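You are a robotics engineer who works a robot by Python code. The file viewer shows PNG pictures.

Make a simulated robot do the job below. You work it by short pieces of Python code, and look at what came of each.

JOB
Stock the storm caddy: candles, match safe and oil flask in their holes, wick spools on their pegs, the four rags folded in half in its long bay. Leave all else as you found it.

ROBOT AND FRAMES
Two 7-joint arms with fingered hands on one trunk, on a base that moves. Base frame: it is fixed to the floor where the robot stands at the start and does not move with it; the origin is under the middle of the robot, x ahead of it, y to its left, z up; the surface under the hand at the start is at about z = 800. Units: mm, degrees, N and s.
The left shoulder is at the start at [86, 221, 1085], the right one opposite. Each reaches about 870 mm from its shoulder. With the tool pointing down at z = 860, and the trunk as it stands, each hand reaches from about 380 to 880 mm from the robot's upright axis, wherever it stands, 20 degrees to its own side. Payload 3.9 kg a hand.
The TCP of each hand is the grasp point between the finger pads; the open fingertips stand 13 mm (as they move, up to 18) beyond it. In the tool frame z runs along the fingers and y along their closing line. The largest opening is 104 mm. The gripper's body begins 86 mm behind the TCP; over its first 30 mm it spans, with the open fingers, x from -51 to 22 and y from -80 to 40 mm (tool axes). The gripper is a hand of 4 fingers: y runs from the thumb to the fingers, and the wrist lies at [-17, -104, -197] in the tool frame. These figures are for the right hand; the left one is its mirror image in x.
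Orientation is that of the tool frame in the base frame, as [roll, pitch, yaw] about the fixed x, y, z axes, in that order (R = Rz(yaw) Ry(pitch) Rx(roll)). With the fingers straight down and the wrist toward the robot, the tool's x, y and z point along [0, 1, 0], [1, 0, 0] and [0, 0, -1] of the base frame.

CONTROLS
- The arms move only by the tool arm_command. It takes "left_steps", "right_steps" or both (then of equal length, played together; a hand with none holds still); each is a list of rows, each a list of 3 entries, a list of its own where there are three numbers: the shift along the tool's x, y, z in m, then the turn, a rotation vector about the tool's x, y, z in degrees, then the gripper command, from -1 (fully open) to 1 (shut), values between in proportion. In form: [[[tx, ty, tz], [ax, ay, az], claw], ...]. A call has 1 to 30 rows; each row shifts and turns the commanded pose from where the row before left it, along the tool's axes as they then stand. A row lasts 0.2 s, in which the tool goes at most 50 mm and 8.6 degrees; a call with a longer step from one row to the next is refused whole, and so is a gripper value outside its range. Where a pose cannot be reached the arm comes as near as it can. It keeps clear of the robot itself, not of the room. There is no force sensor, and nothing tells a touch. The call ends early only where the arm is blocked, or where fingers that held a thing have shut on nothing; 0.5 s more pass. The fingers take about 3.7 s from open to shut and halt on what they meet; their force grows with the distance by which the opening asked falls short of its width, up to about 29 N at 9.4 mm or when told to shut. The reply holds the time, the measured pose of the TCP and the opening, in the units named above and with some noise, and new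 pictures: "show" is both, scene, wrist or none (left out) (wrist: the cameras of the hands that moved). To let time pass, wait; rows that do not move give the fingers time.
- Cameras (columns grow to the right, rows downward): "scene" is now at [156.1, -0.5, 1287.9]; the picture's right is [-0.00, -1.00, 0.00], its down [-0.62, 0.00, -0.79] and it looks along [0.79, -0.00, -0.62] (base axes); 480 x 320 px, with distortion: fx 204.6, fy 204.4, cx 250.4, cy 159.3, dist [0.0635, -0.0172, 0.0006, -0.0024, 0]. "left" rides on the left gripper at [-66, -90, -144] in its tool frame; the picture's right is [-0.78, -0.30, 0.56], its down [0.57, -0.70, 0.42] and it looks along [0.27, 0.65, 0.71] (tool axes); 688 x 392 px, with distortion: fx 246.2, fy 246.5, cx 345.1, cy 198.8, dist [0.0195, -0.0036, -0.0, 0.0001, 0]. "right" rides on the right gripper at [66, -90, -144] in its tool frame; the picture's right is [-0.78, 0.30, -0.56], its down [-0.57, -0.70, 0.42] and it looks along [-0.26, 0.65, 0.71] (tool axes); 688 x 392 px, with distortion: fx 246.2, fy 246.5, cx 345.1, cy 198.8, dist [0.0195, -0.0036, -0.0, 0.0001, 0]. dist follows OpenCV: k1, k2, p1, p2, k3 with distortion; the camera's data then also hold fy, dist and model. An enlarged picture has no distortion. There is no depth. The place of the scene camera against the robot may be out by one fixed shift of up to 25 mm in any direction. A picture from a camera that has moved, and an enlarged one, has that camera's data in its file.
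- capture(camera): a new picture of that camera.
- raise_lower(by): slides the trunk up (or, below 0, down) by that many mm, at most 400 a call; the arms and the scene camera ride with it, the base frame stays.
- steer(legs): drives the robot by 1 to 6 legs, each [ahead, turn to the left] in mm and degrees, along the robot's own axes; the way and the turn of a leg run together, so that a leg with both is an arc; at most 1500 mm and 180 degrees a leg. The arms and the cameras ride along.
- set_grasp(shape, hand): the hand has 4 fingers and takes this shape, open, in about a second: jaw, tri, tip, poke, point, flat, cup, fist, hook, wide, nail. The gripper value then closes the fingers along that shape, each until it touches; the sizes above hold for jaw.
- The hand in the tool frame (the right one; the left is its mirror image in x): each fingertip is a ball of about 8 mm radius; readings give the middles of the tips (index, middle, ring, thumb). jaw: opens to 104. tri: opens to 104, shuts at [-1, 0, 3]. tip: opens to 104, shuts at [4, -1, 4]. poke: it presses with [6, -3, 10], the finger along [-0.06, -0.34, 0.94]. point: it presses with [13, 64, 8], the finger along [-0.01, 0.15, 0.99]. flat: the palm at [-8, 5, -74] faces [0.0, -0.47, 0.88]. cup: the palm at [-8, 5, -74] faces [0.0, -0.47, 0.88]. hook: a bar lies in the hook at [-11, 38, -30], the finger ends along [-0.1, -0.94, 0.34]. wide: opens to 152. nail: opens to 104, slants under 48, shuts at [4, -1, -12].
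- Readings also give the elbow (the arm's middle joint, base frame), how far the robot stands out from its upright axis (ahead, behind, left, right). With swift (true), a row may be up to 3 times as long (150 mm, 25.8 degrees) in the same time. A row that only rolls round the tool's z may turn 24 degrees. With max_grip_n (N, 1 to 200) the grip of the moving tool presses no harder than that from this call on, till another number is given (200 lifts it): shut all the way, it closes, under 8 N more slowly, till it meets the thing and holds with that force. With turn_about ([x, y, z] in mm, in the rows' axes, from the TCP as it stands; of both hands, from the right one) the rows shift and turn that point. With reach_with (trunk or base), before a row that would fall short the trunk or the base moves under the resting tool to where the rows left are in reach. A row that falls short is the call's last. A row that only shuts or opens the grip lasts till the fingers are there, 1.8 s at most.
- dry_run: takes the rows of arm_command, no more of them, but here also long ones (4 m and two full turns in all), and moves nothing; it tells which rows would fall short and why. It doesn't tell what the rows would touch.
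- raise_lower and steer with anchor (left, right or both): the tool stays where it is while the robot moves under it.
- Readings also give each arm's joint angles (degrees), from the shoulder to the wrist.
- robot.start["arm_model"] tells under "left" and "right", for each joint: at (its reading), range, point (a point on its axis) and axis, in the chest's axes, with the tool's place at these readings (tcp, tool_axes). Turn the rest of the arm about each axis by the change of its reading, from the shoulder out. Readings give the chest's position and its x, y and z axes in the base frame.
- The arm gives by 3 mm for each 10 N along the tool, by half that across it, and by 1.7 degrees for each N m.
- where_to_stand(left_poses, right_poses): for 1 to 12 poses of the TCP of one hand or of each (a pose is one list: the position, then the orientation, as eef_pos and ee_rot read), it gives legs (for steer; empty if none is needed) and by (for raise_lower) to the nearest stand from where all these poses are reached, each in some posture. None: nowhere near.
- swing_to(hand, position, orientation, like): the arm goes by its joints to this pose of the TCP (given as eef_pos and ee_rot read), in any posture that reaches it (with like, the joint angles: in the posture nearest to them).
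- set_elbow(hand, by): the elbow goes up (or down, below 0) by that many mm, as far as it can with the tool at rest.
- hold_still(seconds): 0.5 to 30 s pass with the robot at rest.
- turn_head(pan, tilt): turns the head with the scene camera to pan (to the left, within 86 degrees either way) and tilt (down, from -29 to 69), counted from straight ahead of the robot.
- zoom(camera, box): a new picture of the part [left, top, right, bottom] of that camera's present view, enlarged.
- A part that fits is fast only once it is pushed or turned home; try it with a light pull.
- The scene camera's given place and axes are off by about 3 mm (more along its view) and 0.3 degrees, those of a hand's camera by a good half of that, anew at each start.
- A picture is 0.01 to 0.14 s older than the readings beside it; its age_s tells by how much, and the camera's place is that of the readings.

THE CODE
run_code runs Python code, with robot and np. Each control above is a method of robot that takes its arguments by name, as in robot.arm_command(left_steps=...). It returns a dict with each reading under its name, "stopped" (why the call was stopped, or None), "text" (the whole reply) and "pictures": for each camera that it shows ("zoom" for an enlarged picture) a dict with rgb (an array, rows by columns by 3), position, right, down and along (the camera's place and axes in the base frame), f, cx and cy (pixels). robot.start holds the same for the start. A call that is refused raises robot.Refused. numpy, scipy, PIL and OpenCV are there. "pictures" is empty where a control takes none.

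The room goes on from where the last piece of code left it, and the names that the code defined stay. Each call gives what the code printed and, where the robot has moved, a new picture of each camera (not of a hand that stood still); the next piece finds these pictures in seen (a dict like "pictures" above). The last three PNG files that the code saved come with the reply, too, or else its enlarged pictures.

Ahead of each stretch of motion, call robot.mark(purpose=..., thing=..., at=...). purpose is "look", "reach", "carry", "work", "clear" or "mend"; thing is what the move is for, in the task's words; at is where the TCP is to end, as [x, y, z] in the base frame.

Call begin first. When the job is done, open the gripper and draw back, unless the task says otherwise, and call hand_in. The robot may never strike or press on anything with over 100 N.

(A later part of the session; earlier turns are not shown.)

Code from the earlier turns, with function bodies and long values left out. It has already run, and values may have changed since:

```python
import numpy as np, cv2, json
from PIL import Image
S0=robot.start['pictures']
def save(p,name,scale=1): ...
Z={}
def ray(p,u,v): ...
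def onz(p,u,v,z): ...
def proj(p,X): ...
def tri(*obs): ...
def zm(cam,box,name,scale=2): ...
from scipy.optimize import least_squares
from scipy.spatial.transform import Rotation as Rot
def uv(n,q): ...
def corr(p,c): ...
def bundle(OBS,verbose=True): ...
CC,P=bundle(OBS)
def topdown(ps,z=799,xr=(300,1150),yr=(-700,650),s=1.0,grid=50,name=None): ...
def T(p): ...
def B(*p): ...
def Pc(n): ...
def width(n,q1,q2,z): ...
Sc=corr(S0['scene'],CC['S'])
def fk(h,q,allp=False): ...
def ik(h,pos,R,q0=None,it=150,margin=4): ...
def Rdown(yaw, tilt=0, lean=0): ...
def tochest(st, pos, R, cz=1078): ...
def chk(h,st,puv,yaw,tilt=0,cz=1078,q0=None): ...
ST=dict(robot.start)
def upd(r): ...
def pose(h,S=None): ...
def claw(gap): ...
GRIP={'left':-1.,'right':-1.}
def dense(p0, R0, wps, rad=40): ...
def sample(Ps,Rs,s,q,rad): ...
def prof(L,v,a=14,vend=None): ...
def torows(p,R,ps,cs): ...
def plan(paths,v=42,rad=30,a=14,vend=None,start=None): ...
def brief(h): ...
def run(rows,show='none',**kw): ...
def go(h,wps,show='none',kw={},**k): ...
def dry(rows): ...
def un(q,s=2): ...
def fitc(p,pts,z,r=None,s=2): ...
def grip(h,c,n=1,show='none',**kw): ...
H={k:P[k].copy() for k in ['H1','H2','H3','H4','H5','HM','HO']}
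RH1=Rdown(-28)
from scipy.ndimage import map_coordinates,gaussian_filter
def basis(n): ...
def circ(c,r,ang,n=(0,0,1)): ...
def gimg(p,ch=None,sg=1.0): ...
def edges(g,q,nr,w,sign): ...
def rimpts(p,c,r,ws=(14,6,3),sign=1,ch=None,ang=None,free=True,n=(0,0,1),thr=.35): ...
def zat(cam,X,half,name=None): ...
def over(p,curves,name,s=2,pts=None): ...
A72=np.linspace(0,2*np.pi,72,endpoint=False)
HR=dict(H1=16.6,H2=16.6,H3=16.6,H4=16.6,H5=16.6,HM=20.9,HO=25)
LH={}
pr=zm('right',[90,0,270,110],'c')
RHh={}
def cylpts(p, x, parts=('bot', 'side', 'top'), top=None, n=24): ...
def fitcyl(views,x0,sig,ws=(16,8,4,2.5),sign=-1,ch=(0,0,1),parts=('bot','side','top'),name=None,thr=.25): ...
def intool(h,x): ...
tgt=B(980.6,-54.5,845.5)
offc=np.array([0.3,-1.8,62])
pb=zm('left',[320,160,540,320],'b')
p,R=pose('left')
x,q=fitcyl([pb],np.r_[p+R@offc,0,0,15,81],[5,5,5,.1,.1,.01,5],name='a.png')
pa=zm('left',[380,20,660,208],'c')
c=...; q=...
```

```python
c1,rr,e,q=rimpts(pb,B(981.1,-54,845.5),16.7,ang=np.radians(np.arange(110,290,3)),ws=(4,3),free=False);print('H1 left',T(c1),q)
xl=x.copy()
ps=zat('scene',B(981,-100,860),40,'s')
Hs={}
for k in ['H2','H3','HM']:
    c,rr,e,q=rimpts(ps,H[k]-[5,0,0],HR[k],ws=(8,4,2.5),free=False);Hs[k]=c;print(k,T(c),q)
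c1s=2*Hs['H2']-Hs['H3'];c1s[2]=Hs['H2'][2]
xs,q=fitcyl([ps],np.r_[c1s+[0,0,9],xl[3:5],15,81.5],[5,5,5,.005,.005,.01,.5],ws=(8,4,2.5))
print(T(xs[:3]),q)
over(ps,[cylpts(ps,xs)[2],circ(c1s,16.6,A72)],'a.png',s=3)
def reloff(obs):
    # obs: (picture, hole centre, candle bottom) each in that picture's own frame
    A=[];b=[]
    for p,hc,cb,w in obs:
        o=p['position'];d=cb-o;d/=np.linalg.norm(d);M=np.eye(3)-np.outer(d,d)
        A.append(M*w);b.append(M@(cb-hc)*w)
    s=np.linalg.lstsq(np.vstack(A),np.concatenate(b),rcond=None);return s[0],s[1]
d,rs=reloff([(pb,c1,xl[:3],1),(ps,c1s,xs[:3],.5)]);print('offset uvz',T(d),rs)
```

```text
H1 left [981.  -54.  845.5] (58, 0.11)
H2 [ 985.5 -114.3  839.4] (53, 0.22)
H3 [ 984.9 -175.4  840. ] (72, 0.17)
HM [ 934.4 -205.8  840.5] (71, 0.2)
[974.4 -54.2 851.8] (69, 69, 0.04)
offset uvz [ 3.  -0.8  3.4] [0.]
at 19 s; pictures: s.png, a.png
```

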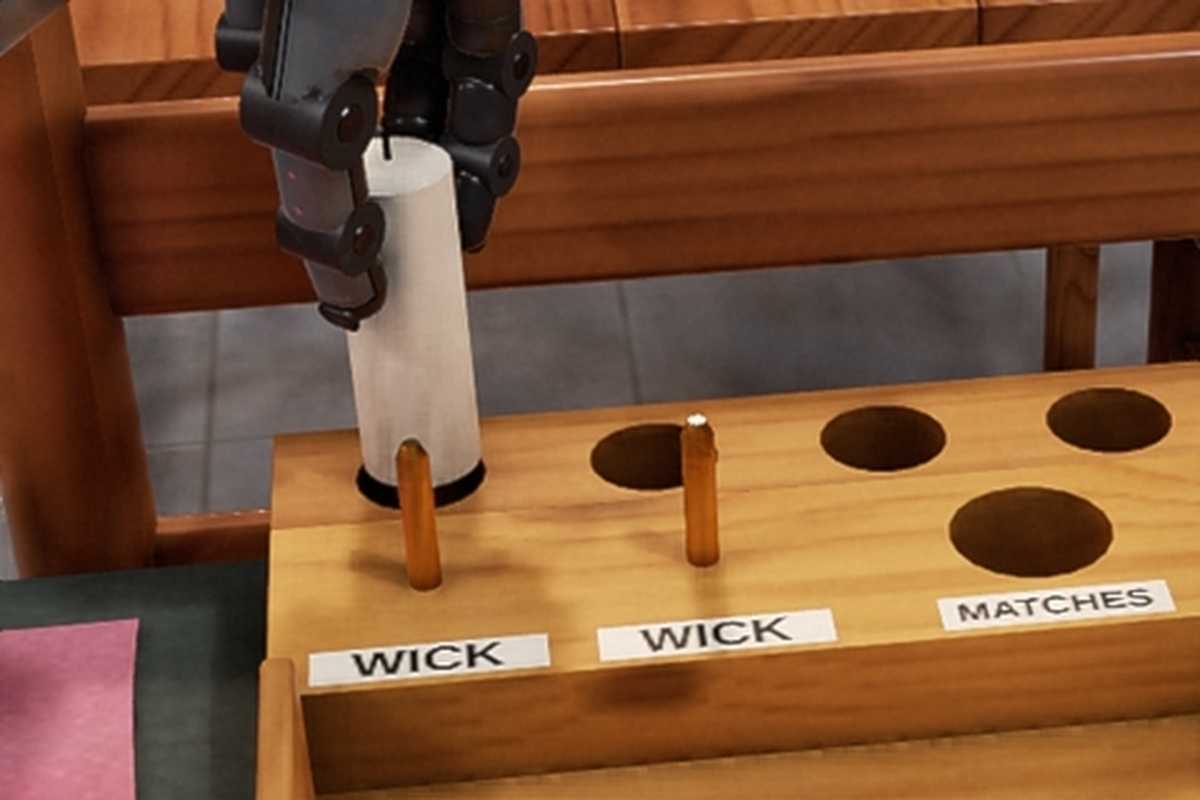

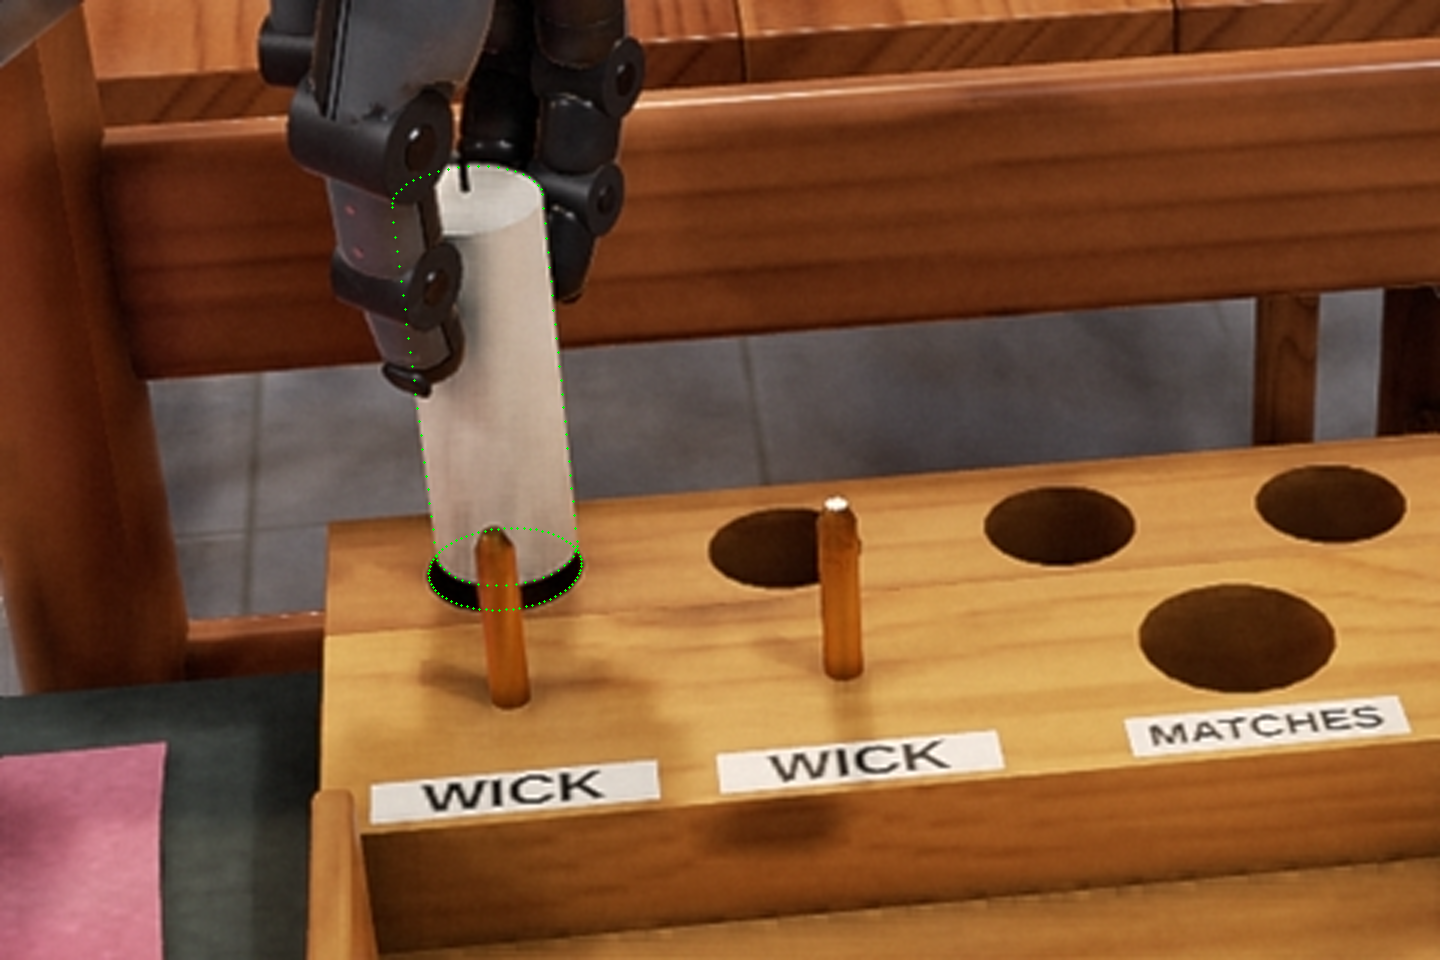

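```python
c2=rimpts(pb,B(981.1,-115.1,845.5),16.7)[0];cam=pb['position'];c2=cam+(c2-cam)*16.25/16.7
for dz in (26,28,30,32,34,36):
    W=np.array([onz(pb,*un(q),c2[2]-dz) for q in [(643,335),(643,312),(655,290),(680,279),(705,282),(722,297),(732,318)]])
    print(dz,np.linalg.norm(W[:,:2]-c2[:2],axis=1))
def rel(h,ds,c=None,show='none',quiet=False,**kw):
    # list of shifts in table axes
    R=pose(h)[1];return run({h+'_steps':[[(R.T@B(*d)/1000).tolist(),[0,0,0],GRIP[h] if c is None else c] for d in ds]},show,**kw)
p0=pose('left')[0]
rel('left',[(-2.8,.8,0),(0,0,-2),(0,0,-3),(0,0,-4)])
print(T(pose('left')[0]-p0))
pb=zm('left',[320,160,540,320],'b');ps=zat('scene',B(981,-100,860),40,'s')
p,R=pose('left')
x,q=fitcyl([pb],np.r_[p+R@offc,0,0,15,81.5],[5,5,5,.1,.1,.01,.1],parts=('side','top'))
print(q,[np.round(v,3).tolist() for v in intool('left',x)])
```

```text
26 [14.8 15.3 15.  12.7  9.5  5.9  3.6]
28 [15.4 16.2 16.  13.8 10.5  6.6  3.4]
30 [16.1 17.1 17.1 14.8 11.5  7.4  3.5]
32 [16.9 18.  18.2 15.9 12.5  8.2  3.8]
34 [17.6 19.  19.2 17.  13.5  9.1  4.3]
36 [18.4 19.9 20.3 18.1 14.5  9.9  5. ]
["left joints allow a turn about the tool's z of: [20.0, -60.0]"]
left t 20.9 uvz [979.3 -55.  908.6] yaw -27.9 zaxis [0.002, -0.001, -1.0] gap 19.9 q [ 70.  36. -43.  53.  58. -65.  13.] chestz 1077.6
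[-3.2  0.8 -8.2]
(40, 40, 0.04) [[-0.407, -0.586, 62.657], [0.01, -0.014, -1.0]]
at 21 s; pictures: scene, left, b.png, s.png
```

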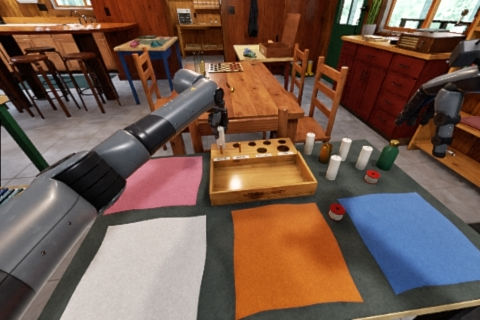

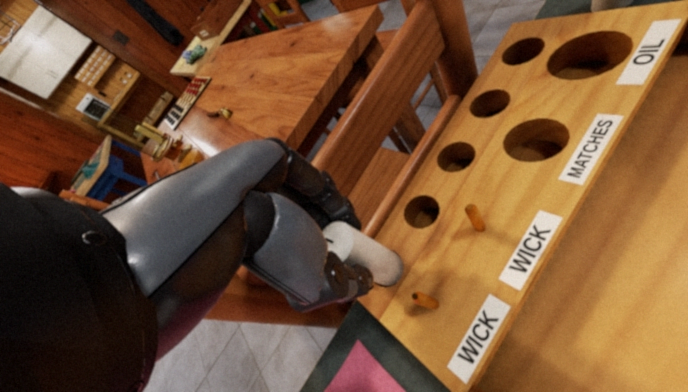

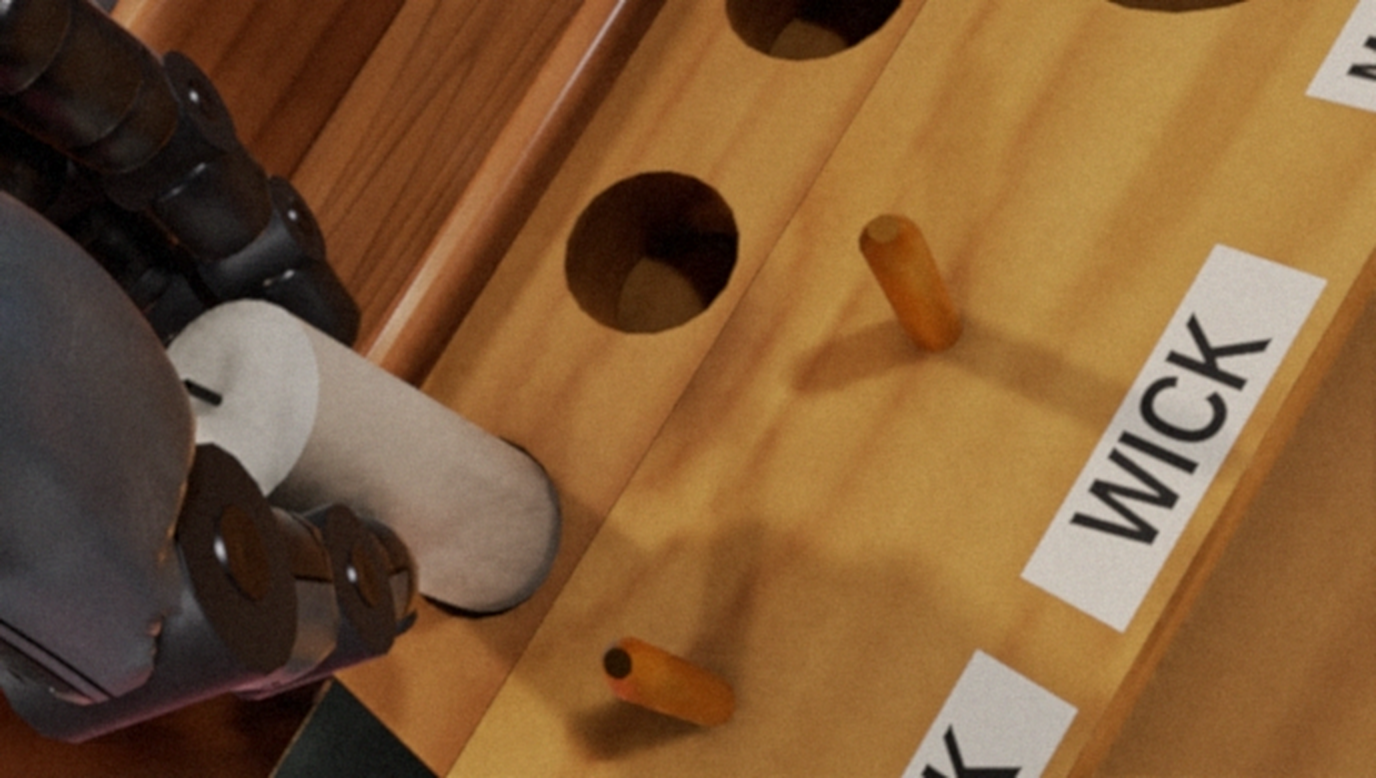

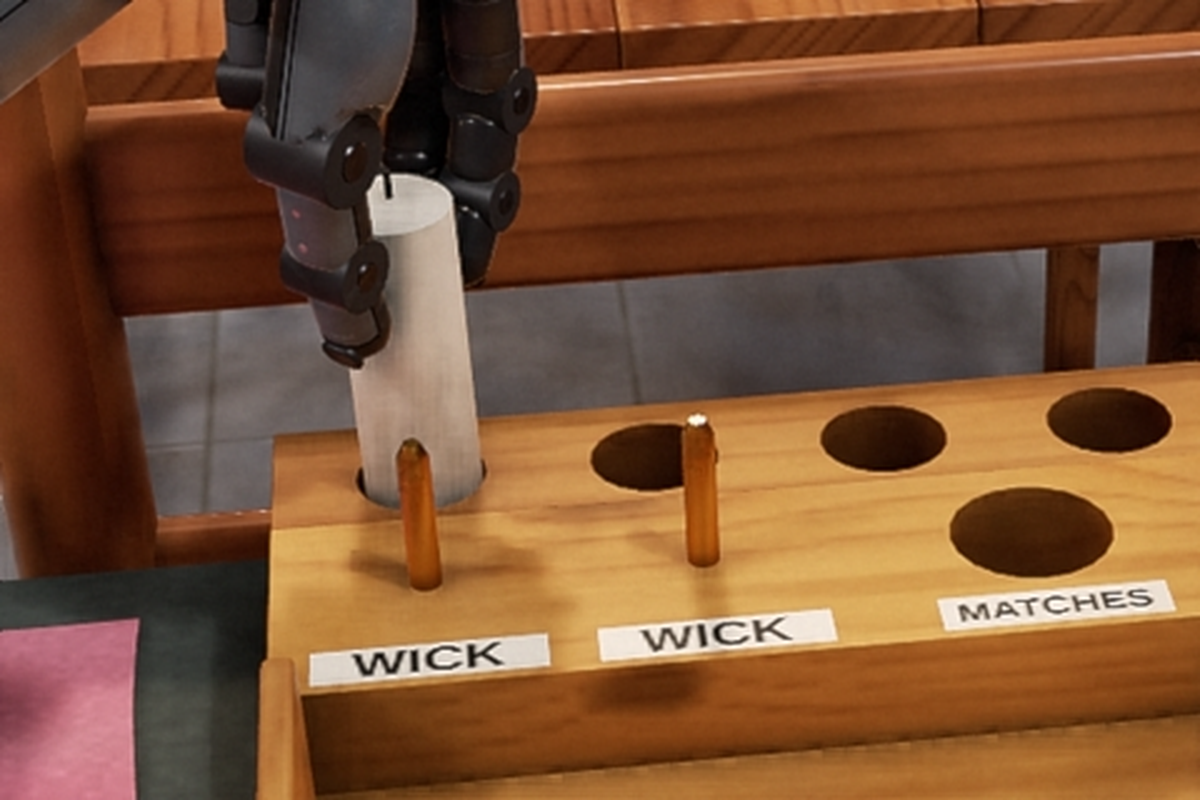

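```python
rel('left',[(0,0,-6),(0,0,-8),(0,0,-7),(0,0,-4)])
pb=zm('left',[320,160,540,320],'b')
p,R=pose('left')
x,q=fitcyl([pb],np.r_[p+R@offc,0,0,15,81.5],[5,5,5,.1,.1,.01,.1],parts=('side','top'))
print(q,[np.round(v,3).tolist() for v in intool('left',x)])
robot.mark(purpose='clear',thing='candle',at=B(700,150,1020).round().tolist())
grip('left',claw(44));print(ST['left_fingertips'])
ps=zat('scene',B(981,-100,860),40,'s')
```

```text
["left joints allow a turn about the tool's z of: [20.0, -60.0]"]
left t 22.1 uvz [978.9 -54.6 884.3] yaw -27.9 zaxis [0.002, -0.001, -1.0] gap 19.9 q [ 68.  35. -43.  53.  56. -63.  13.] chestz 1077.5
(29, 29, 0.18) [[-2.969, -5.26, 58.522], [0.02, 0.005, -1.0]]
["left joints allow a turn about the tool's z of: [20.0, -60.0]"]
left t 23.7 uvz [979.  -54.7 884.2] yaw -27.9 zaxis [0.002, -0.001, -1.0] gap 43.2 q [ 68.  35. -43.  53.  56. -63.  13.] chestz 1077.6
[[-9.5, 29.2, 4.3], [10.8, 30.0, 4.6], [29.4, -8.0, -54.6], [-0.6, -31.3, 2.7]]
at 24 s; pictures: scene, left, b.png, s.png
```

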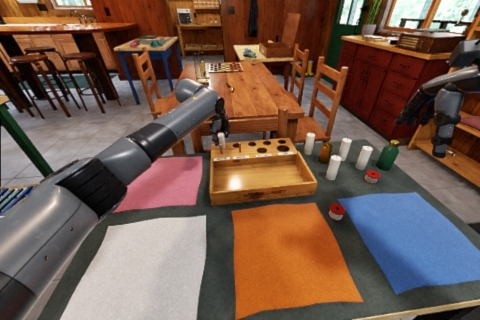

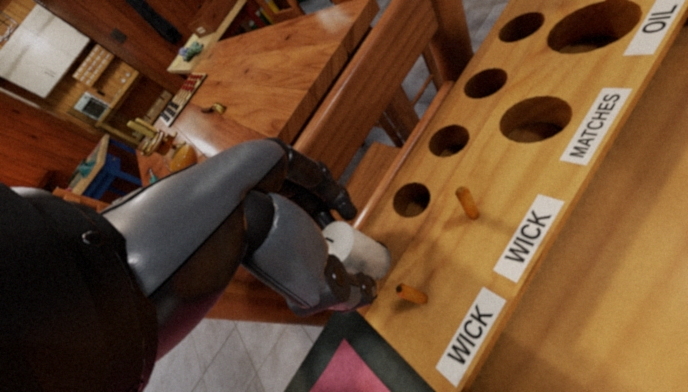

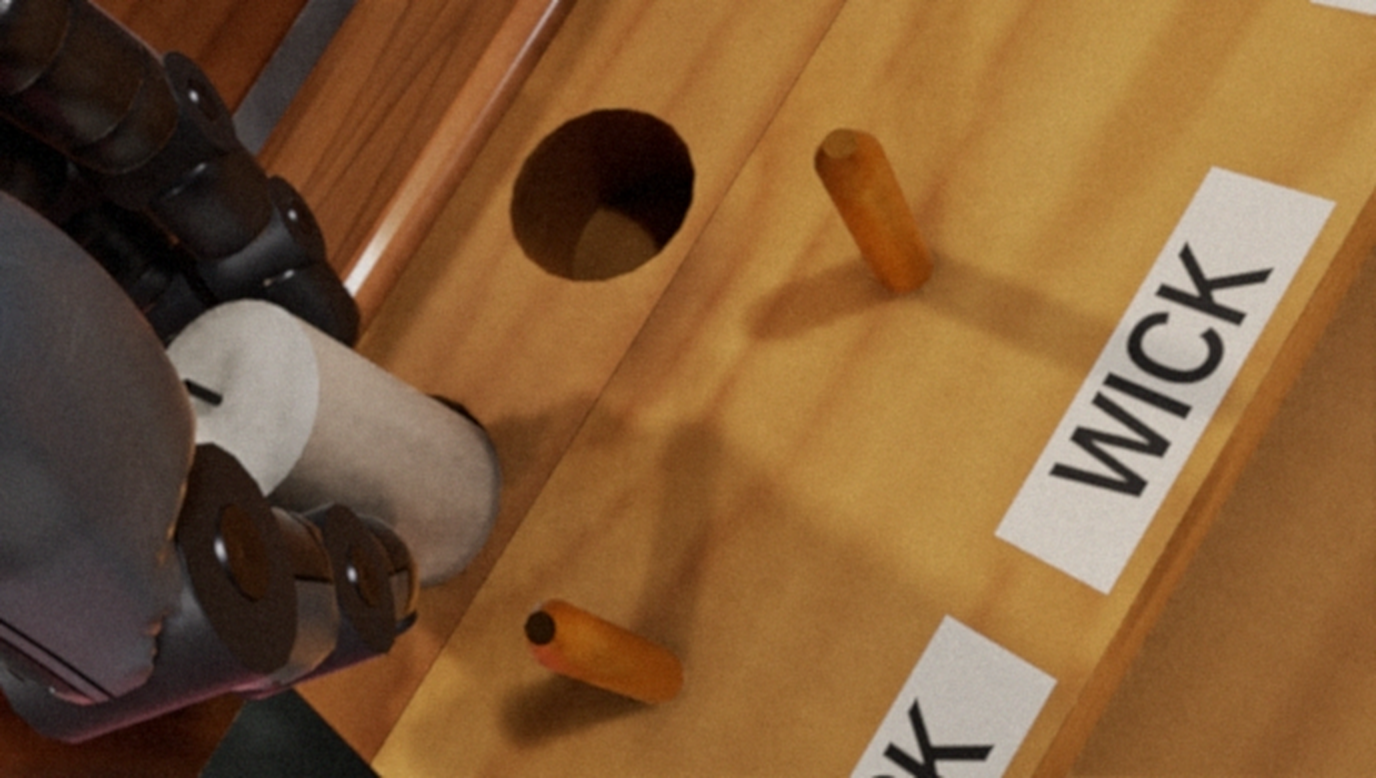

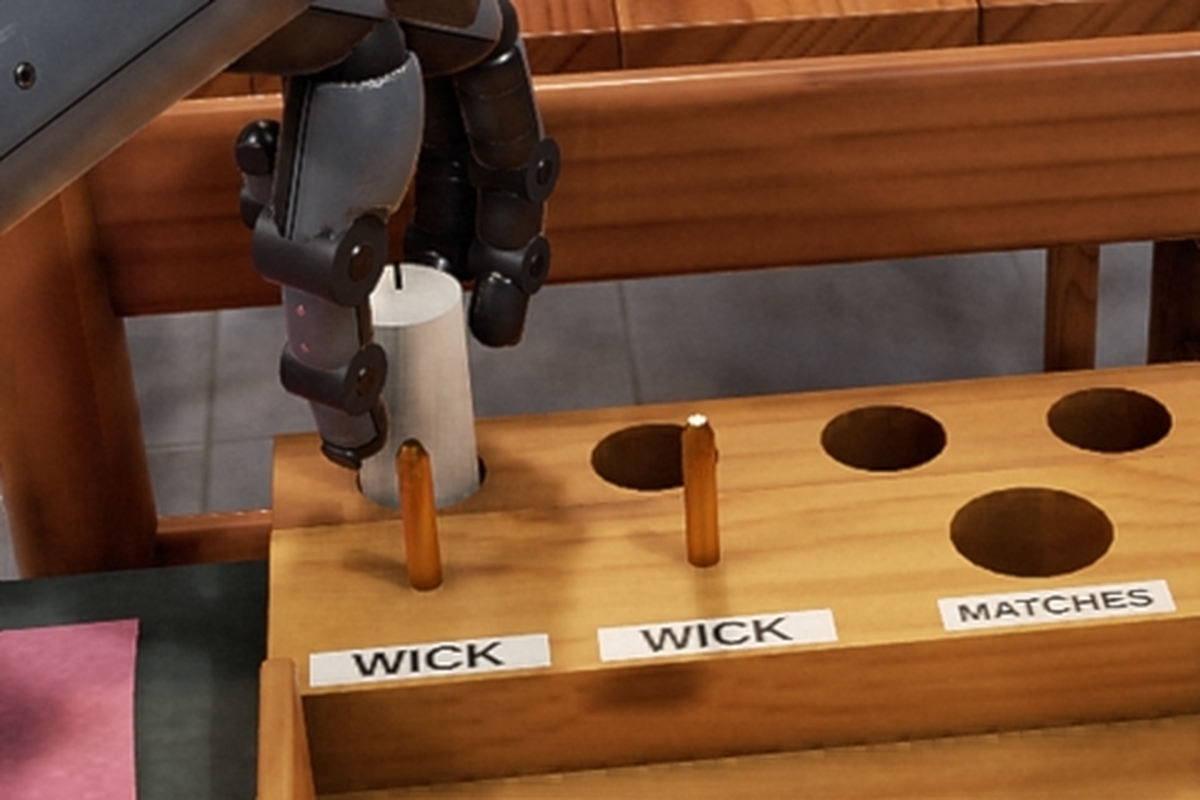

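```python
OB={k:T(P[k]) for k in ['A','B','C','D','M','F','S1','S2']}
qB=[60,50,-40,70,60,-75,20]
tests=[('A',(950,-402,870),10,0),('B',(790,-423,870),0,0),('C',(887,-514,870),-10,0),('D',(824,-552,870),-10,0),('H2',(980,-115,880),-20,0),('H2',(980,-115,880),40,0),('H3',(980,-176,880),10,0),('H5',(980,-298,880),10,0),('H5up',(980,-298,975),10,0),
('M',(880,-439,860),50,10),('M',(880,-439,860),50,-10),('HM',(930,-206,875),85,10),('HM',(930,-206,875),85,-10),('HM',(930,-206,875),85,0),('HMup',(930,-206,965),85,-10),('F',(800,-618,910),-10,0),('HO',(930,-290,930),20,0),('HOup',(930,-290,1020),20,0),('S1',(635,-362,822),40,0),('S2',(755,-546,822),20,0),('P2',(930,-123,868),72,0),('P1',(930,-54,868),70,0)]
for hd in (10,16,25):
    print('heading',hd)
    for n,pp,y,ln in tests:
        a=ik('right',*tochest((149,-43,hd),B(*pp),Rdown(y,0,ln)));b=ik('right',*tochest((149,-43,hd),B(*pp),Rdown(y,0,ln)),q0=qB)
        print('  %5s %3d %3d'%(n,y,ln),'A %3d'%a[1],np.round(a[0]).astype(int),'B %3d'%b[1],np.round(b[0]).astype(int))
```

```text
heading 10
      A  10   0 A  52 [  76   77  -88   58  -87   37 -168] B   0 [ 53  59 -33  58  68 -61   2]
      B   0   0 A   0 [  28  101  -38   87  -85   43 -168] B   0 [  5  90  -9 107  67 -54  36]
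      C -10   0 A  19 [  56   86  -64   58  -89   45 -168] B   0 [ 35  74 -26  72  64 -60  23]
      D -10   0 A  21 [  30   96  -40   69  -89   44 -168] B   0 [ 15  86 -15  84  72 -54  24]
     H2 -20   0 A   0 [  80   31  -50   29 -136   68 -135] B   0 [ 73  28 -52  46  37 -74  62]
     H2  40   0 A  80 [  85   55  -88   56  -94   36 -168] B   0 [ 75  31 -42  36  73 -62 -18]
     H3  10   0 A  10 [  81   50  -80   41  -90   48 -168] B   0 [ 65  41 -44  57  52 -64  25]
     H5  10   0 A  35 [  76   64  -78   49  -92   44 -168] B   0 [ 61  49 -38  55  60 -62  11]
   H5up  10   0 A  40 [  84   67  -76   50  -92   53 -168] B   0 [ 70  51 -37  52  62 -71   9]
      M  50  10 A 162 [ 111   87 -143   85  -96    6 -168] B   9 [ 64  56 -26  25  92 -87 -60]
      M  50 -10 A  32 [  81   51 -143    6 -160  -76  -84] B   0 [ 40  69 -22  67  91 -67 -48]
     HM  85  10 A 144 [  83   26 -143    6 -160  -96  -80] B  40 [ 79  35 -35  20  91 -90 -73]
     HM  85 -10 A  10 [  89   32 -143    6 -160  -79  -95] B   0 [ 68  42 -34  42  91 -80 -73]
     HM  85   0 A  35 [  90   30 -143    6 -160  -83  -88] B  17 [ 81  33 -36  15  91 -87 -80]
   HMup  85 -10 A  18 [  97   35 -143    6 -160  -85  -91] B   0 [ 77  44 -33  40  90 -87 -70]
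      F -10   0 A  45 [  11  103  -23   68  -85   43 -168] B   0 [ 11  91  -8  77  83 -56  12]
     HO  20   0 A  45 [  78   76  -76   68  -92   48 -168] B   0 [ 55  59 -32  74  67 -69   8]
   HOup  20   0 A  52 [  83   77  -70   66  -93   58 -168] B   0 [ 65  60 -31  69  69 -78   6]
     S1  40   0 A   0 [ -16  143  -19  116 -160  -21  -87] B   0 [-39  76  29 129  86 -52 -12]
     S2  20   0 A  85 [  46  112  -77   94  -95   17 -168] B   0 [ -9  88   2  87 101 -49 -21]
     P2  72   0 A  16 [  90   25 -143    6 -160  -73  -74] B   0 [ 74  33 -37  34  87 -76 -54]
     P1  70   0 A 133 [ 103   56 -117   74  -96   15 -168] B   0 [ 78  26 -39  31  85 -72 -48]
heading 16
      A  10   0 A  50 [  61   86  -70   62  -92   40 -168] B   0 [ 42  69 -27  65  71 -60   4]
      B   0   0 A   4 [ 125  116 -143   91  -86   38 -168] B   0 [-25  91  17 109  69 -51  36]
      C -10   0 A  19 [  36   93  -45   61  -89   45 -168] B   0 [ 21  83 -18  76  70 -56  25]
      D -10   0 A  29 [ -12   93    7   69  -96   49 -168] B   0 [-12  96   2  86  82 -46  26]
     H2 -20   0 A   0 [  74   44  -50   43 -134   72 -131] B   0 [ 65  39 -48  59  36 -79  65]
     H2  40   0 A  73 [  84   64  -90   62  -92   36 -168] B   0 [ 65  44 -38  53  71 -64 -11]
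     H3  10   0 A   4 [  77   61  -77   48  -90   49 -168] B   0 [ 57  51 -40  67  53 -65  28]
     H5  10   0 A  31 [  70   74  -73   55  -92   45 -168] B   0 [ 52  60 -34  64  62 -63  14]
   H5up  10   0 A  36 [  83   78  -81   55  -88   52 -168] B   0 [ 61  62 -33  62  63 -72  12]
      M  50  10 A 163 [ 112   98 -143   87 -100    9 -168] B   0 [ 62  62 -22  20  91 -89 -63]
      M  50 -10 A 111 [ 111   97 -143   86 -113    3 -168] B   0 [ 26  78 -15  72  97 -64 -48]
     HM  85  10 A  40 [  92   41 -143   16 -160  -85  -85] B  29 [ 73  44 -32  27  92 -95 -70]
     HM  85 -10 A  16 [  87   39 -143    6 -160  -82  -96] B   0 [ 58  54 -29  55  93 -80 -68]
     HM  85   0 A  16 [  83   35 -143    6 -160  -90  -88] B   3 [ 75  43 -33  22  91 -89 -77]
   HMup  85 -10 A  23 [  95   42 -143    6 -160  -88  -92] B   0 [ 67  55 -28  53  93 -87 -64]
      F -10   0 A  48 [ 118  118 -135   73  -88   40 -168] B   0 [-20  93  18  77  88 -53  11]
     HO  20   0 A  43 [  79   87  -82   73  -88   45 -168] B   0 [ 45  69 -26  80  70 -68  10]
   HOup  20   0 A  50 [  86   88  -79   71  -88   55 -168] B   0 [ 56  69 -26  76  72 -78   8]
     S1  40   0 A   0 [  -4  143  -37  119 -157  -23  -93] B   0 [-47  65  38 131  85 -57 -15]
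     S2  20   0 A  87 [  28  120  -69   96  -90    8 -168] B   0 [-30  84  24  88 100 -51 -22]
     P2  72   0 A  18 [  88   32 -143    6 -160  -77  -75] B   0 [ 63  45 -33  52  88 -76 -47]
     P1  70   0 A 128 [ 106   64 -123   79  -95   13 -168] B   0 [ 66  40 -36  52  84 -73 -39]
heading 25
      A  10   0 A  51 [  32   97  -45   67  -90   40 -168] B   0 [ 21  83 -16  71  80 -56   6]
      B   0   0 A  11 [ 102  131 -121   96  -89   40 -168] B   0 [-39  72  38 112  63 -61  28]
      C -10   0 A  25 [ -20   98    5   62  -86   43 -168] B   0 [-19  96   6  79  83 -45  26]
      D -10   0 A  32 [ 107  125 -130   76  -86   37 -168] B   0 [-35  78  35  87  71 -56  20]
     H2 -20   0 A   0 [  64   61  -47   57 -131   75 -126] B   0 [ 54  54 -41  73  37 -82  68]
     H2  40   0 A  66 [  77   78  -85   70  -93   38 -168] B   0 [ 52  59 -31  67  73 -64  -6]
     H3  10   0 A   0 [  57   73  -49   57 -102   56 -168] B   0 [ 44  65 -32  78  56 -65  32]
     H5  10   0 A  29 [  58   88  -66   62  -90   44 -168] B   0 [ 36  74 -25  73  67 -60  17]
   H5up  10   0 A  34 [  69   92  -67   62  -89   54 -168] B   0 [ 45  77 -23  71  69 -71  15]
      M  50  10 A  47 [ -62  136    6   53 -160  -58  -81] B   0 [ 36  76  -9  39 102 -88 -57]
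      M  50 -10 A   4 [ -62  137    6   55 -160  -49  -92] B   0 [ -4  89   5  74 109 -58 -51]
     HM  85  10 A  29 [  88   51 -143   14 -160  -89  -87] B  12 [ 71  52 -28  19  91 -98 -75]
     HM  85 -10 A  29 [  84   49 -143    6 -160  -87  -97] B   0 [ 43  68 -21  66  98 -78 -65]
     HM  85   0 A   9 [  84   49 -143    6 -160  -90  -91] B   0 [ 55  61 -24  48  97 -89 -68]
   HMup  85 -10 A  33 [  92   53 -143    6 -160  -93  -93] B   0 [ 52  70 -20  65  98 -86 -61]
      F -10   0 A  57 [  95  129 -117   76  -86   38 -168] B   0 [-32  76  45  79  74 -65   6]
     HO  20   0 A  44 [  51   99  -56   78  -89   47 -168] B   0 [ 25  84 -14  87  79 -63  12]
   HOup  20   0 A  51 [  61  101  -55   76  -89   58 -168] B   0 [ 37  85 -14  82  80 -75   9]
     S1  40   0 A   6 [  16  143  -65  121 -160  -26  -97] B   0 [-56  50  49 134  85 -62 -20]
     S2  20   0 A   0 [ -38  132  -34   71 -142  -43  -88] B   0 [-41  68  44  90  91 -59 -25]
     P2  72   0 A 124 [ 115   79 -143   89  -98    4 -168] B   0 [ 49  60 -26  66  91 -75 -42]
     P1  70   0 A 115 [ 117   72 -143   85  -89    7 -168] B   0 [ 53  55 -30  67  86 -72 -34]
at 24 s; pictures: none, as the robot has not moved
```

```python
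p,R=pose('left')
robot.mark(purpose='clear',thing='candle',at=B(650,0,1000).round().tolist())
go('left',[(p+[0,0,60],R),(B(880,-40,985),Rdown(-30)),(B(650,0,1000),Rdown(-30))],rad=30)
robot.mark(purpose='reach',thing='candle',at=B(790,-423,866).round().tolist())
r=upd(robot.steer(legs=[[0,30]]));print(r['text'])
```

```text
["left joints allow a turn about the tool's z of: [220.0, -150.0]"]
left t 26.7 uvz [ 650.5    0.4 1000.2] yaw -30.1 zaxis [-0.001, -0.002, -1.0] gap 43.2 q [ 34.  71. -12. 143.  69. -92.  51.] chestz 1078.2
t: 28.7
left_eef_pos: [473.7, 389.7, 1000.2]
left_ee_rot: [-179.9, 0.1, 105.7]
left_finger_gap: 43.2
left_shape: tri
left_fingertips: [[-9.5, 29.2, 4.3], [10.8, 30.0, 4.6], [30.3, -7.9, -54.0], [-0.6, -31.3, 2.7]]
left_joint angles: [34.4, 70.8, -11.7, 142.7, 69.0, -91.8, 51.1]
left_elbow: [94.0, 517.9, 1025.7]
right_eef_pos: [764.8, 43.5, 1064.9]
right_ee_rot: [179.8, 0.3, 119.8]
right_finger_gap: 103.7
right_shape: jaw
right_fingertips: [[12.3, 59.0, 2.8], [-10.7, 59.5, 3.8], [-34.9, 60.4, 0.0], [0.3, -60.6, 0.7]]
right_joint angles: [61.4, 87.4, -31.3, 102.3, -96.9, 82.5, -148.7]
right_elbow: [568.9, -320.0, 1136.8]
trunk travel left (down, up): [-531.0, 409.0]
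robot x, y, heading: [155.7, 1.0, 30.0]
stands out: [630.0, 240.0, 550.0, 550.0]
chest position: [154.9, -0.2, 1078.2]
chest axes: [[0.8665, 0.4991, -0.0001], [-0.4991, 0.8665, 0.0004], [0.0003, -0.0003, 1.0]]
head pan, tilt: [8.0, 36.1]
at 29 s; pictures: scene, right, left
```

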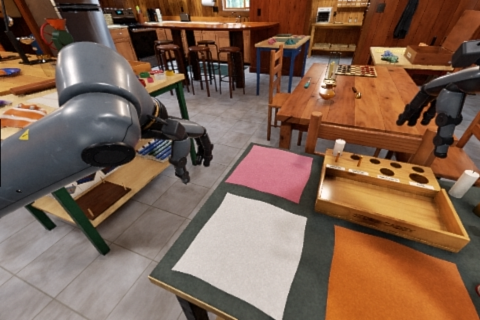

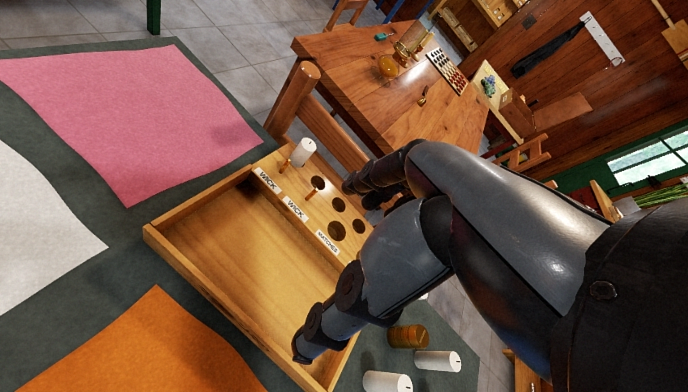

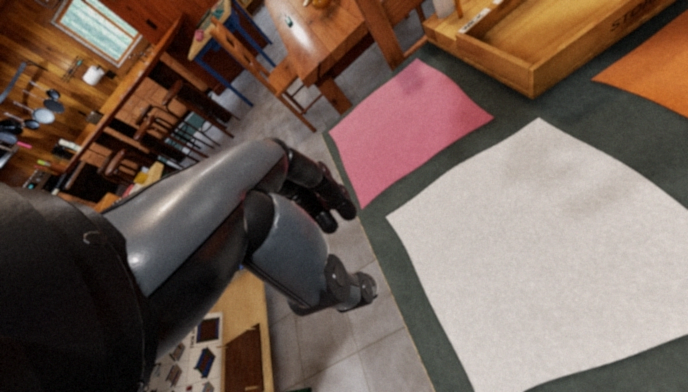

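```python
robot.mark(purpose='look',thing='candles and their holes',at=ST['right_eef_pos'])
upd(robot.turn_head(pan=-32,tilt=36))
def chest(): return np.array(ST['chest position']),np.array(ST['chest axes']).T
def ikw(h,pos,R,q0=None):
    c,Rc=chest();return ik(h,Rc.T@(pos-c),Rc.T@R,q0=ST[h+'_joint angles'] if q0 is None else q0)
def fkw(h,q):
    c,Rc=chest();p,R,pts,_=fk(h,q,True);return Rc@p+c,Rc@R,pts@Rc.T+c
q0=np.array(ST['right_joint angles']);print(fkw('right',q0)[0],ST['right_eef_pos'])
tp=B(790,-423,1010);tR=Rdown(-10)
q1,e=ikw('right',tp,tR,[35,80,-25,105,60,-75,40]);print(np.round(q1),e)
HP=np.array([[12,60,12],[-35,60,8],[0,-60,10],[66,-90,-144],[-51,75,-60],[25,75,-60],[-51,-80,-100]])
for t in np.linspace(0,1,11):
    p,R,pts=fkw('right',q0+(q1-q0)*t);W=p+HP@R.T
    print(round(t,1),T(p),'low',W[:,2].min().round(),'maxu',T(W)[:,0].max().round(),'elbow',T(pts[3]))
```

```text
[ 764.5   43.8 1065.6] [764.8, 43.8, 1064.8]
[ -7.  95.  20. 107.  75. -73.  42.] 0.27455040677410997
0.0 [ 747.  -168.6 1065.6] low 1054.0 maxu 832.0 elbow [ 458.3 -464.6 1137.3]
0.1 [ 727.3  -94.2 1105.7] low 1078.0 maxu 812.0 elbow [ 450.  -472.1 1127.8]
0.2 [ 717.9  -55.  1183.2] low 1135.0 maxu 804.0 elbow [ 440.7 -479.3 1119.8]
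0.3 [ 731.6  -64.1 1272.3] low 1180.0 maxu 812.0 elbow [ 430.6 -486.1 1113.4]
0.4 [ 769.5 -119.1 1341.6] low 1234.0 maxu 824.0 elbow [ 420.  -492.4 1108.7]
0.5 [ 820.6 -203.5 1366.6] low 1271.0 maxu 862.0 elbow [ 409.2 -498.1 1105.5]
0.6 [ 867.  -293.9 1339. ] low 1228.0 maxu 904.0 elbow [ 398.2 -503.3 1104. ]
0.7 [ 892.2 -368.7 1268.2] low 1182.0 maxu 932.0 elbow [ 387.4 -507.8 1103.9]
0.8 [ 886.8 -415.1 1175.2] low 1147.0 maxu 938.0 elbow [ 377.  -511.6 1105.3]
0.9 [ 850.5 -431.1 1083.2] low 1055.0 maxu 912.0 elbow [ 367.1 -514.7 1107.9]
1.0 [ 789.8 -423.2 1009.9] low 998.0 maxu 868.0 elbow [ 358.  -517.1 1111.7]
at 30 s; pictures: scene
```

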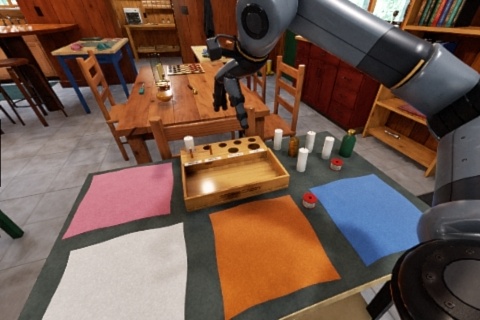

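```python
def eul(R): return Rot.from_matrix(R).as_euler('xyz',degrees=True).tolist()
robot.mark(purpose='reach',thing='candle',at=B(790,-423,866).round().tolist())
try:
    r=upd(robot.swing_to(hand='right',position=B(790,-423,1000).tolist(),orientation=eul(tR),like=q1.tolist()));brief('right')
    r=upd(robot.set_grasp(shape='tri',hand='right'));print(ST['right_fingertips'])
except robot.Refused as e: print(e)
```

```text
right t 35.0 uvz [ 790.2 -422.7  999.4] yaw -10.2 zaxis [0.001, 0.005, -1.0] gap 103.7 q [ -6.  93.  19. 108.  73. -73.  42.] chestz 1077.2
[[12.3, 59.0, 2.8], [-10.7, 59.5, 3.8], [-29.5, -6.4, -48.7], [0.3, -60.6, 0.7]]
at 36 s; pictures: scene, right
```

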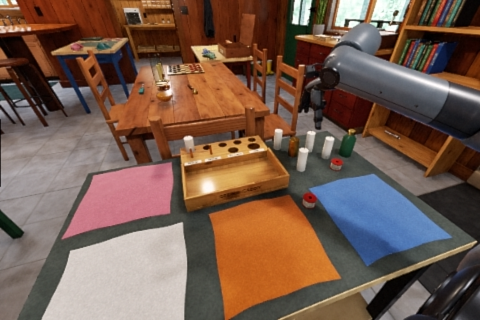

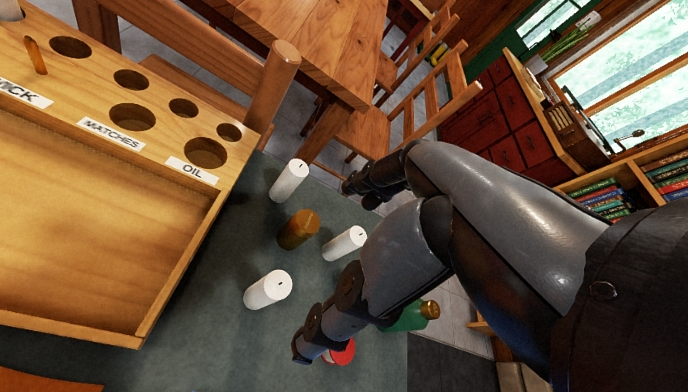

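```python
pa=zm('right',[230,150,380,320],'a');pr=zm('right',[30,20,310,180],'c')
RC={}
for k,g in dict(B=(790,-423),A=(950,-402),C=(887,-514)).items():
    x,q=fitcyl([pa],np.r_[B(*g,803),0,0,15,81.5],[10,10,10,.004,.004,.01,.3],ws=(16,8,4,2.5));RC[k]=x;print(k,T(x[:3]),q)
for k in ['H2','H3','H4','H5','HM','HO']:
    c,rr,e,q=rimpts(pr,np.r_[(H[k]-B(5,0,0))[:2],845],HR[k],ws=(20,10,4,3));print('R',k,T(c),round(rr,2),q)
ps=zat('scene',B(960,-190,860),48,'s');HS={}
for k in ['H2','H3','H4','H5','HM','HO']:
    c,rr,e,q=rimpts(ps,np.r_[(H[k]-B(3,0,0))[:2],842],HR[k],ws=(10,6,3,2.5));HS[k]=(c,rr);print('S',k,T(c),round(rr,2),q)
print('post',T(tri((S0['scene'] if 0 else Sc,250.2,85.8),(seen['right'],286,53))[0]))
```

```text
B [ 784.2 -421.1  804.3] (96, 96, 0.01)
A [ 938.7 -399.   803.8] (94, 94, 0.22)
C [ 880.  -509.6  805.5] (83, 83, 0.01)
R H2 [ 976.2 -106.1  845. ] 20.38 (12, 0.19)
R H3 [ 968.7 -179.7  845. ] 16.15 (72, 0.09)
R H4 [ 969.1 -238.6  845. ] 16.22 (72, 0.11)
R H5 [ 969.5 -297.9  845. ] 16.35 (72, 0.11)
R HM [ 920.6 -208.8  845. ] 20.12 (72, 0.12)
R HO [ 921.  -289.7  845. ] 24.16 (72, 0.13)
S H2 [ 979.5 -114.1  842. ] 16.51 (51, 0.23)
S H3 [ 980.1 -174.8  842. ] 16.46 (72, 0.15)
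S H4 [ 980.4 -235.8  842. ] 16.43 (72, 0.15)
S H5 [ 980.8 -297.   842. ] 16.45 (72, 0.15)
S HM [ 930.6 -205.2  842. ] 20.54 (72, 0.12)
S HO [ 931.1 -288.7  842. ] 24.63 (71, 0.13)
post [1053.1 -314.8  949.6]
at 36 s; pictures: a.png, c.png, s.png
```

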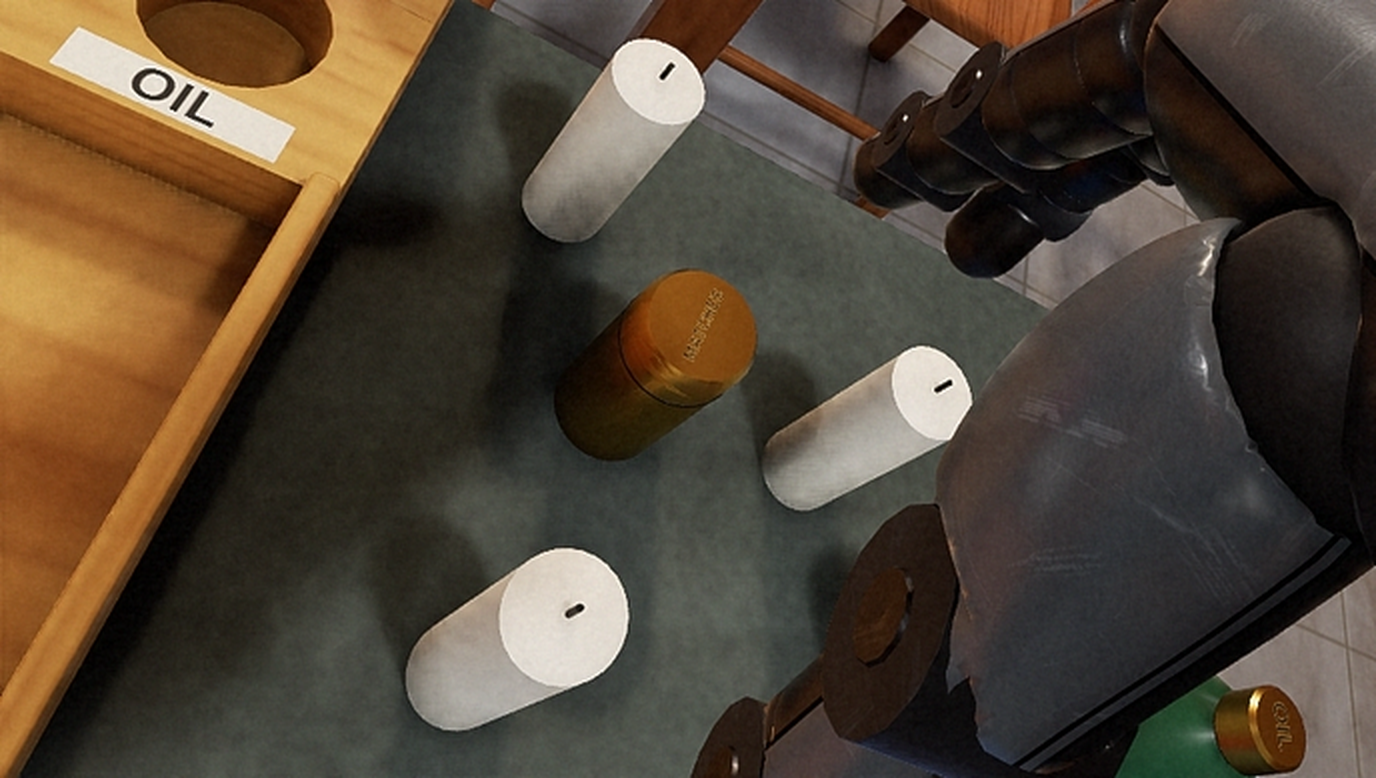

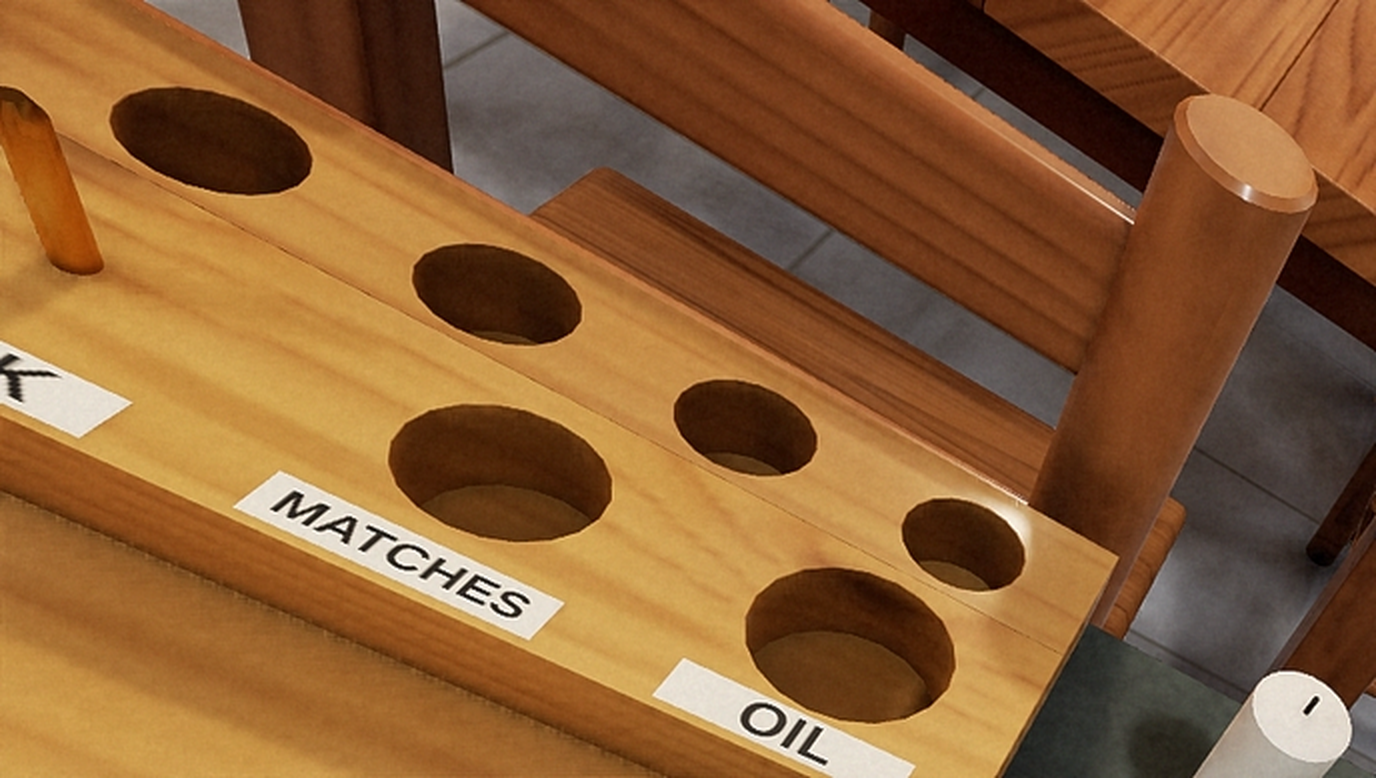

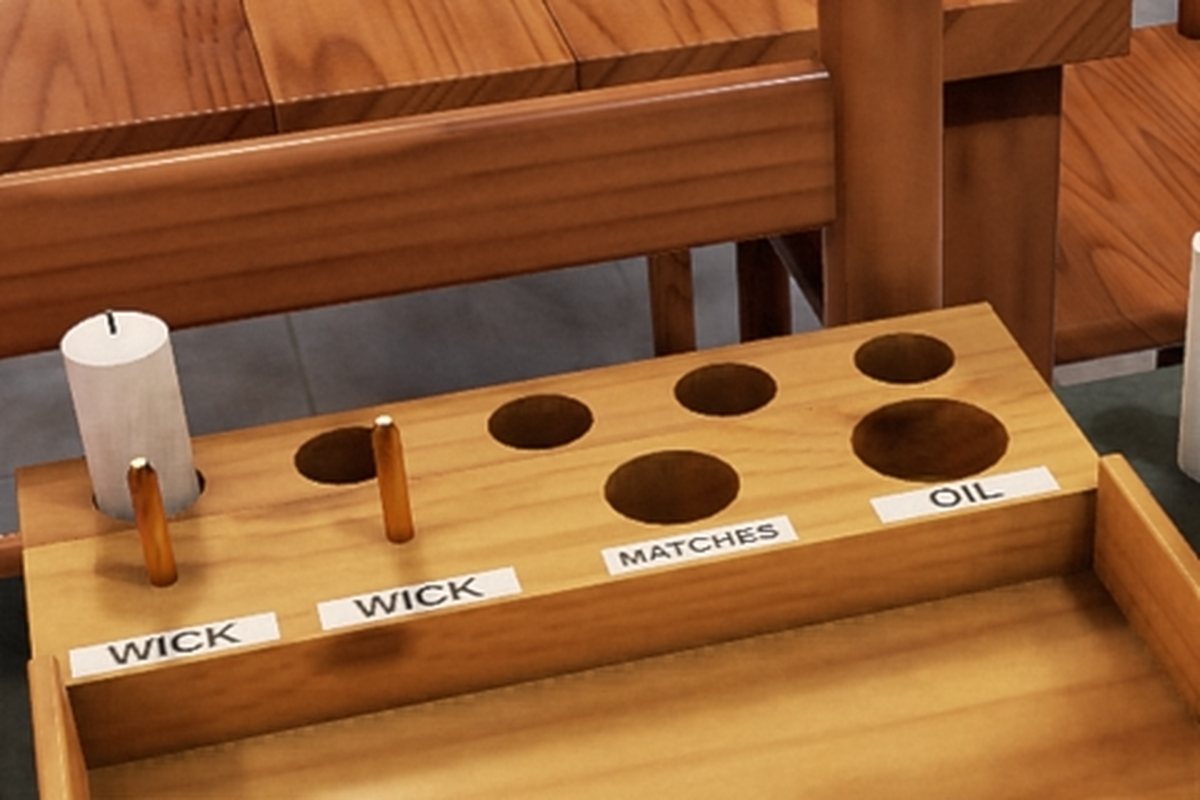

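```python
def holdfit(h,r=15,L=81.5,zb=62.5,name='a.png',box=None,parts=('bot','side','top'),**k):
    pb=zm(h,box or ([190,160,410,320] if h=='right' else [320,160,540,320]),'b')
    p,R=pose(h)
    x,q=fitcyl([pb],np.r_[p+R@[0,-1.5,zb],0,0,r,L],[5,5,5,.1,.1,.01,.5],name=name,parts=parts,**k)
    o,ax=intool(h,x);print('held',q,'bottom uvz',T(x[:3]),'in tool',np.round(o,2).tolist(),'axis',np.round(ax,3).tolist())
    return pb,x,o
Rg=Rdown(-12)
g=RC['B'][:3]+[0,0,63]-Rg@[-.6,-.5,0]
robot.mark(purpose='reach',thing='candle',at=g.round().tolist())
go('right',[(g+[0,0,60],Rg,claw(52)),(g,Rg)],v=20,a=10)
grip('right',1,2,max_grip_n=10);print(ST['right_fingertips'])
pb,x,o=holdfit('right')
```

```text
["right joints allow a turn about the tool's z of: [140.0, -140.0]"]
right t 38.1 uvz [ 784.5 -421.9  866.8] yaw -11.6 zaxis [-0.003, -0.005, -1.0] gap 50.4 q [-12.  85.   6. 111.  56. -62.  51.] chestz 1078.6
["right joints allow a turn about the tool's z of: [140.0, -140.0]"]
right t 41.0 uvz [ 784.6 -421.9  867.2] yaw -11.6 zaxis [-0.001, -0.005, -1.0] gap 0.0 q [-12.  85.   6. 111.  56. -62.  51.] chestz 1078.6
[[7.0, 4.2, 4.4], [-10.8, 3.3, 2.4], [-29.6, -6.4, -57.2], [-0.2, -6.7, 3.4]]
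held (13, 19, 0.54) bottom uvz [ 781.2 -418.5  814.9] in tool [2.9, -3.99, 52.26] axis [0.045, -0.081, -0.996]
at 41 s; pictures: scene, right, b.png, a.png
```

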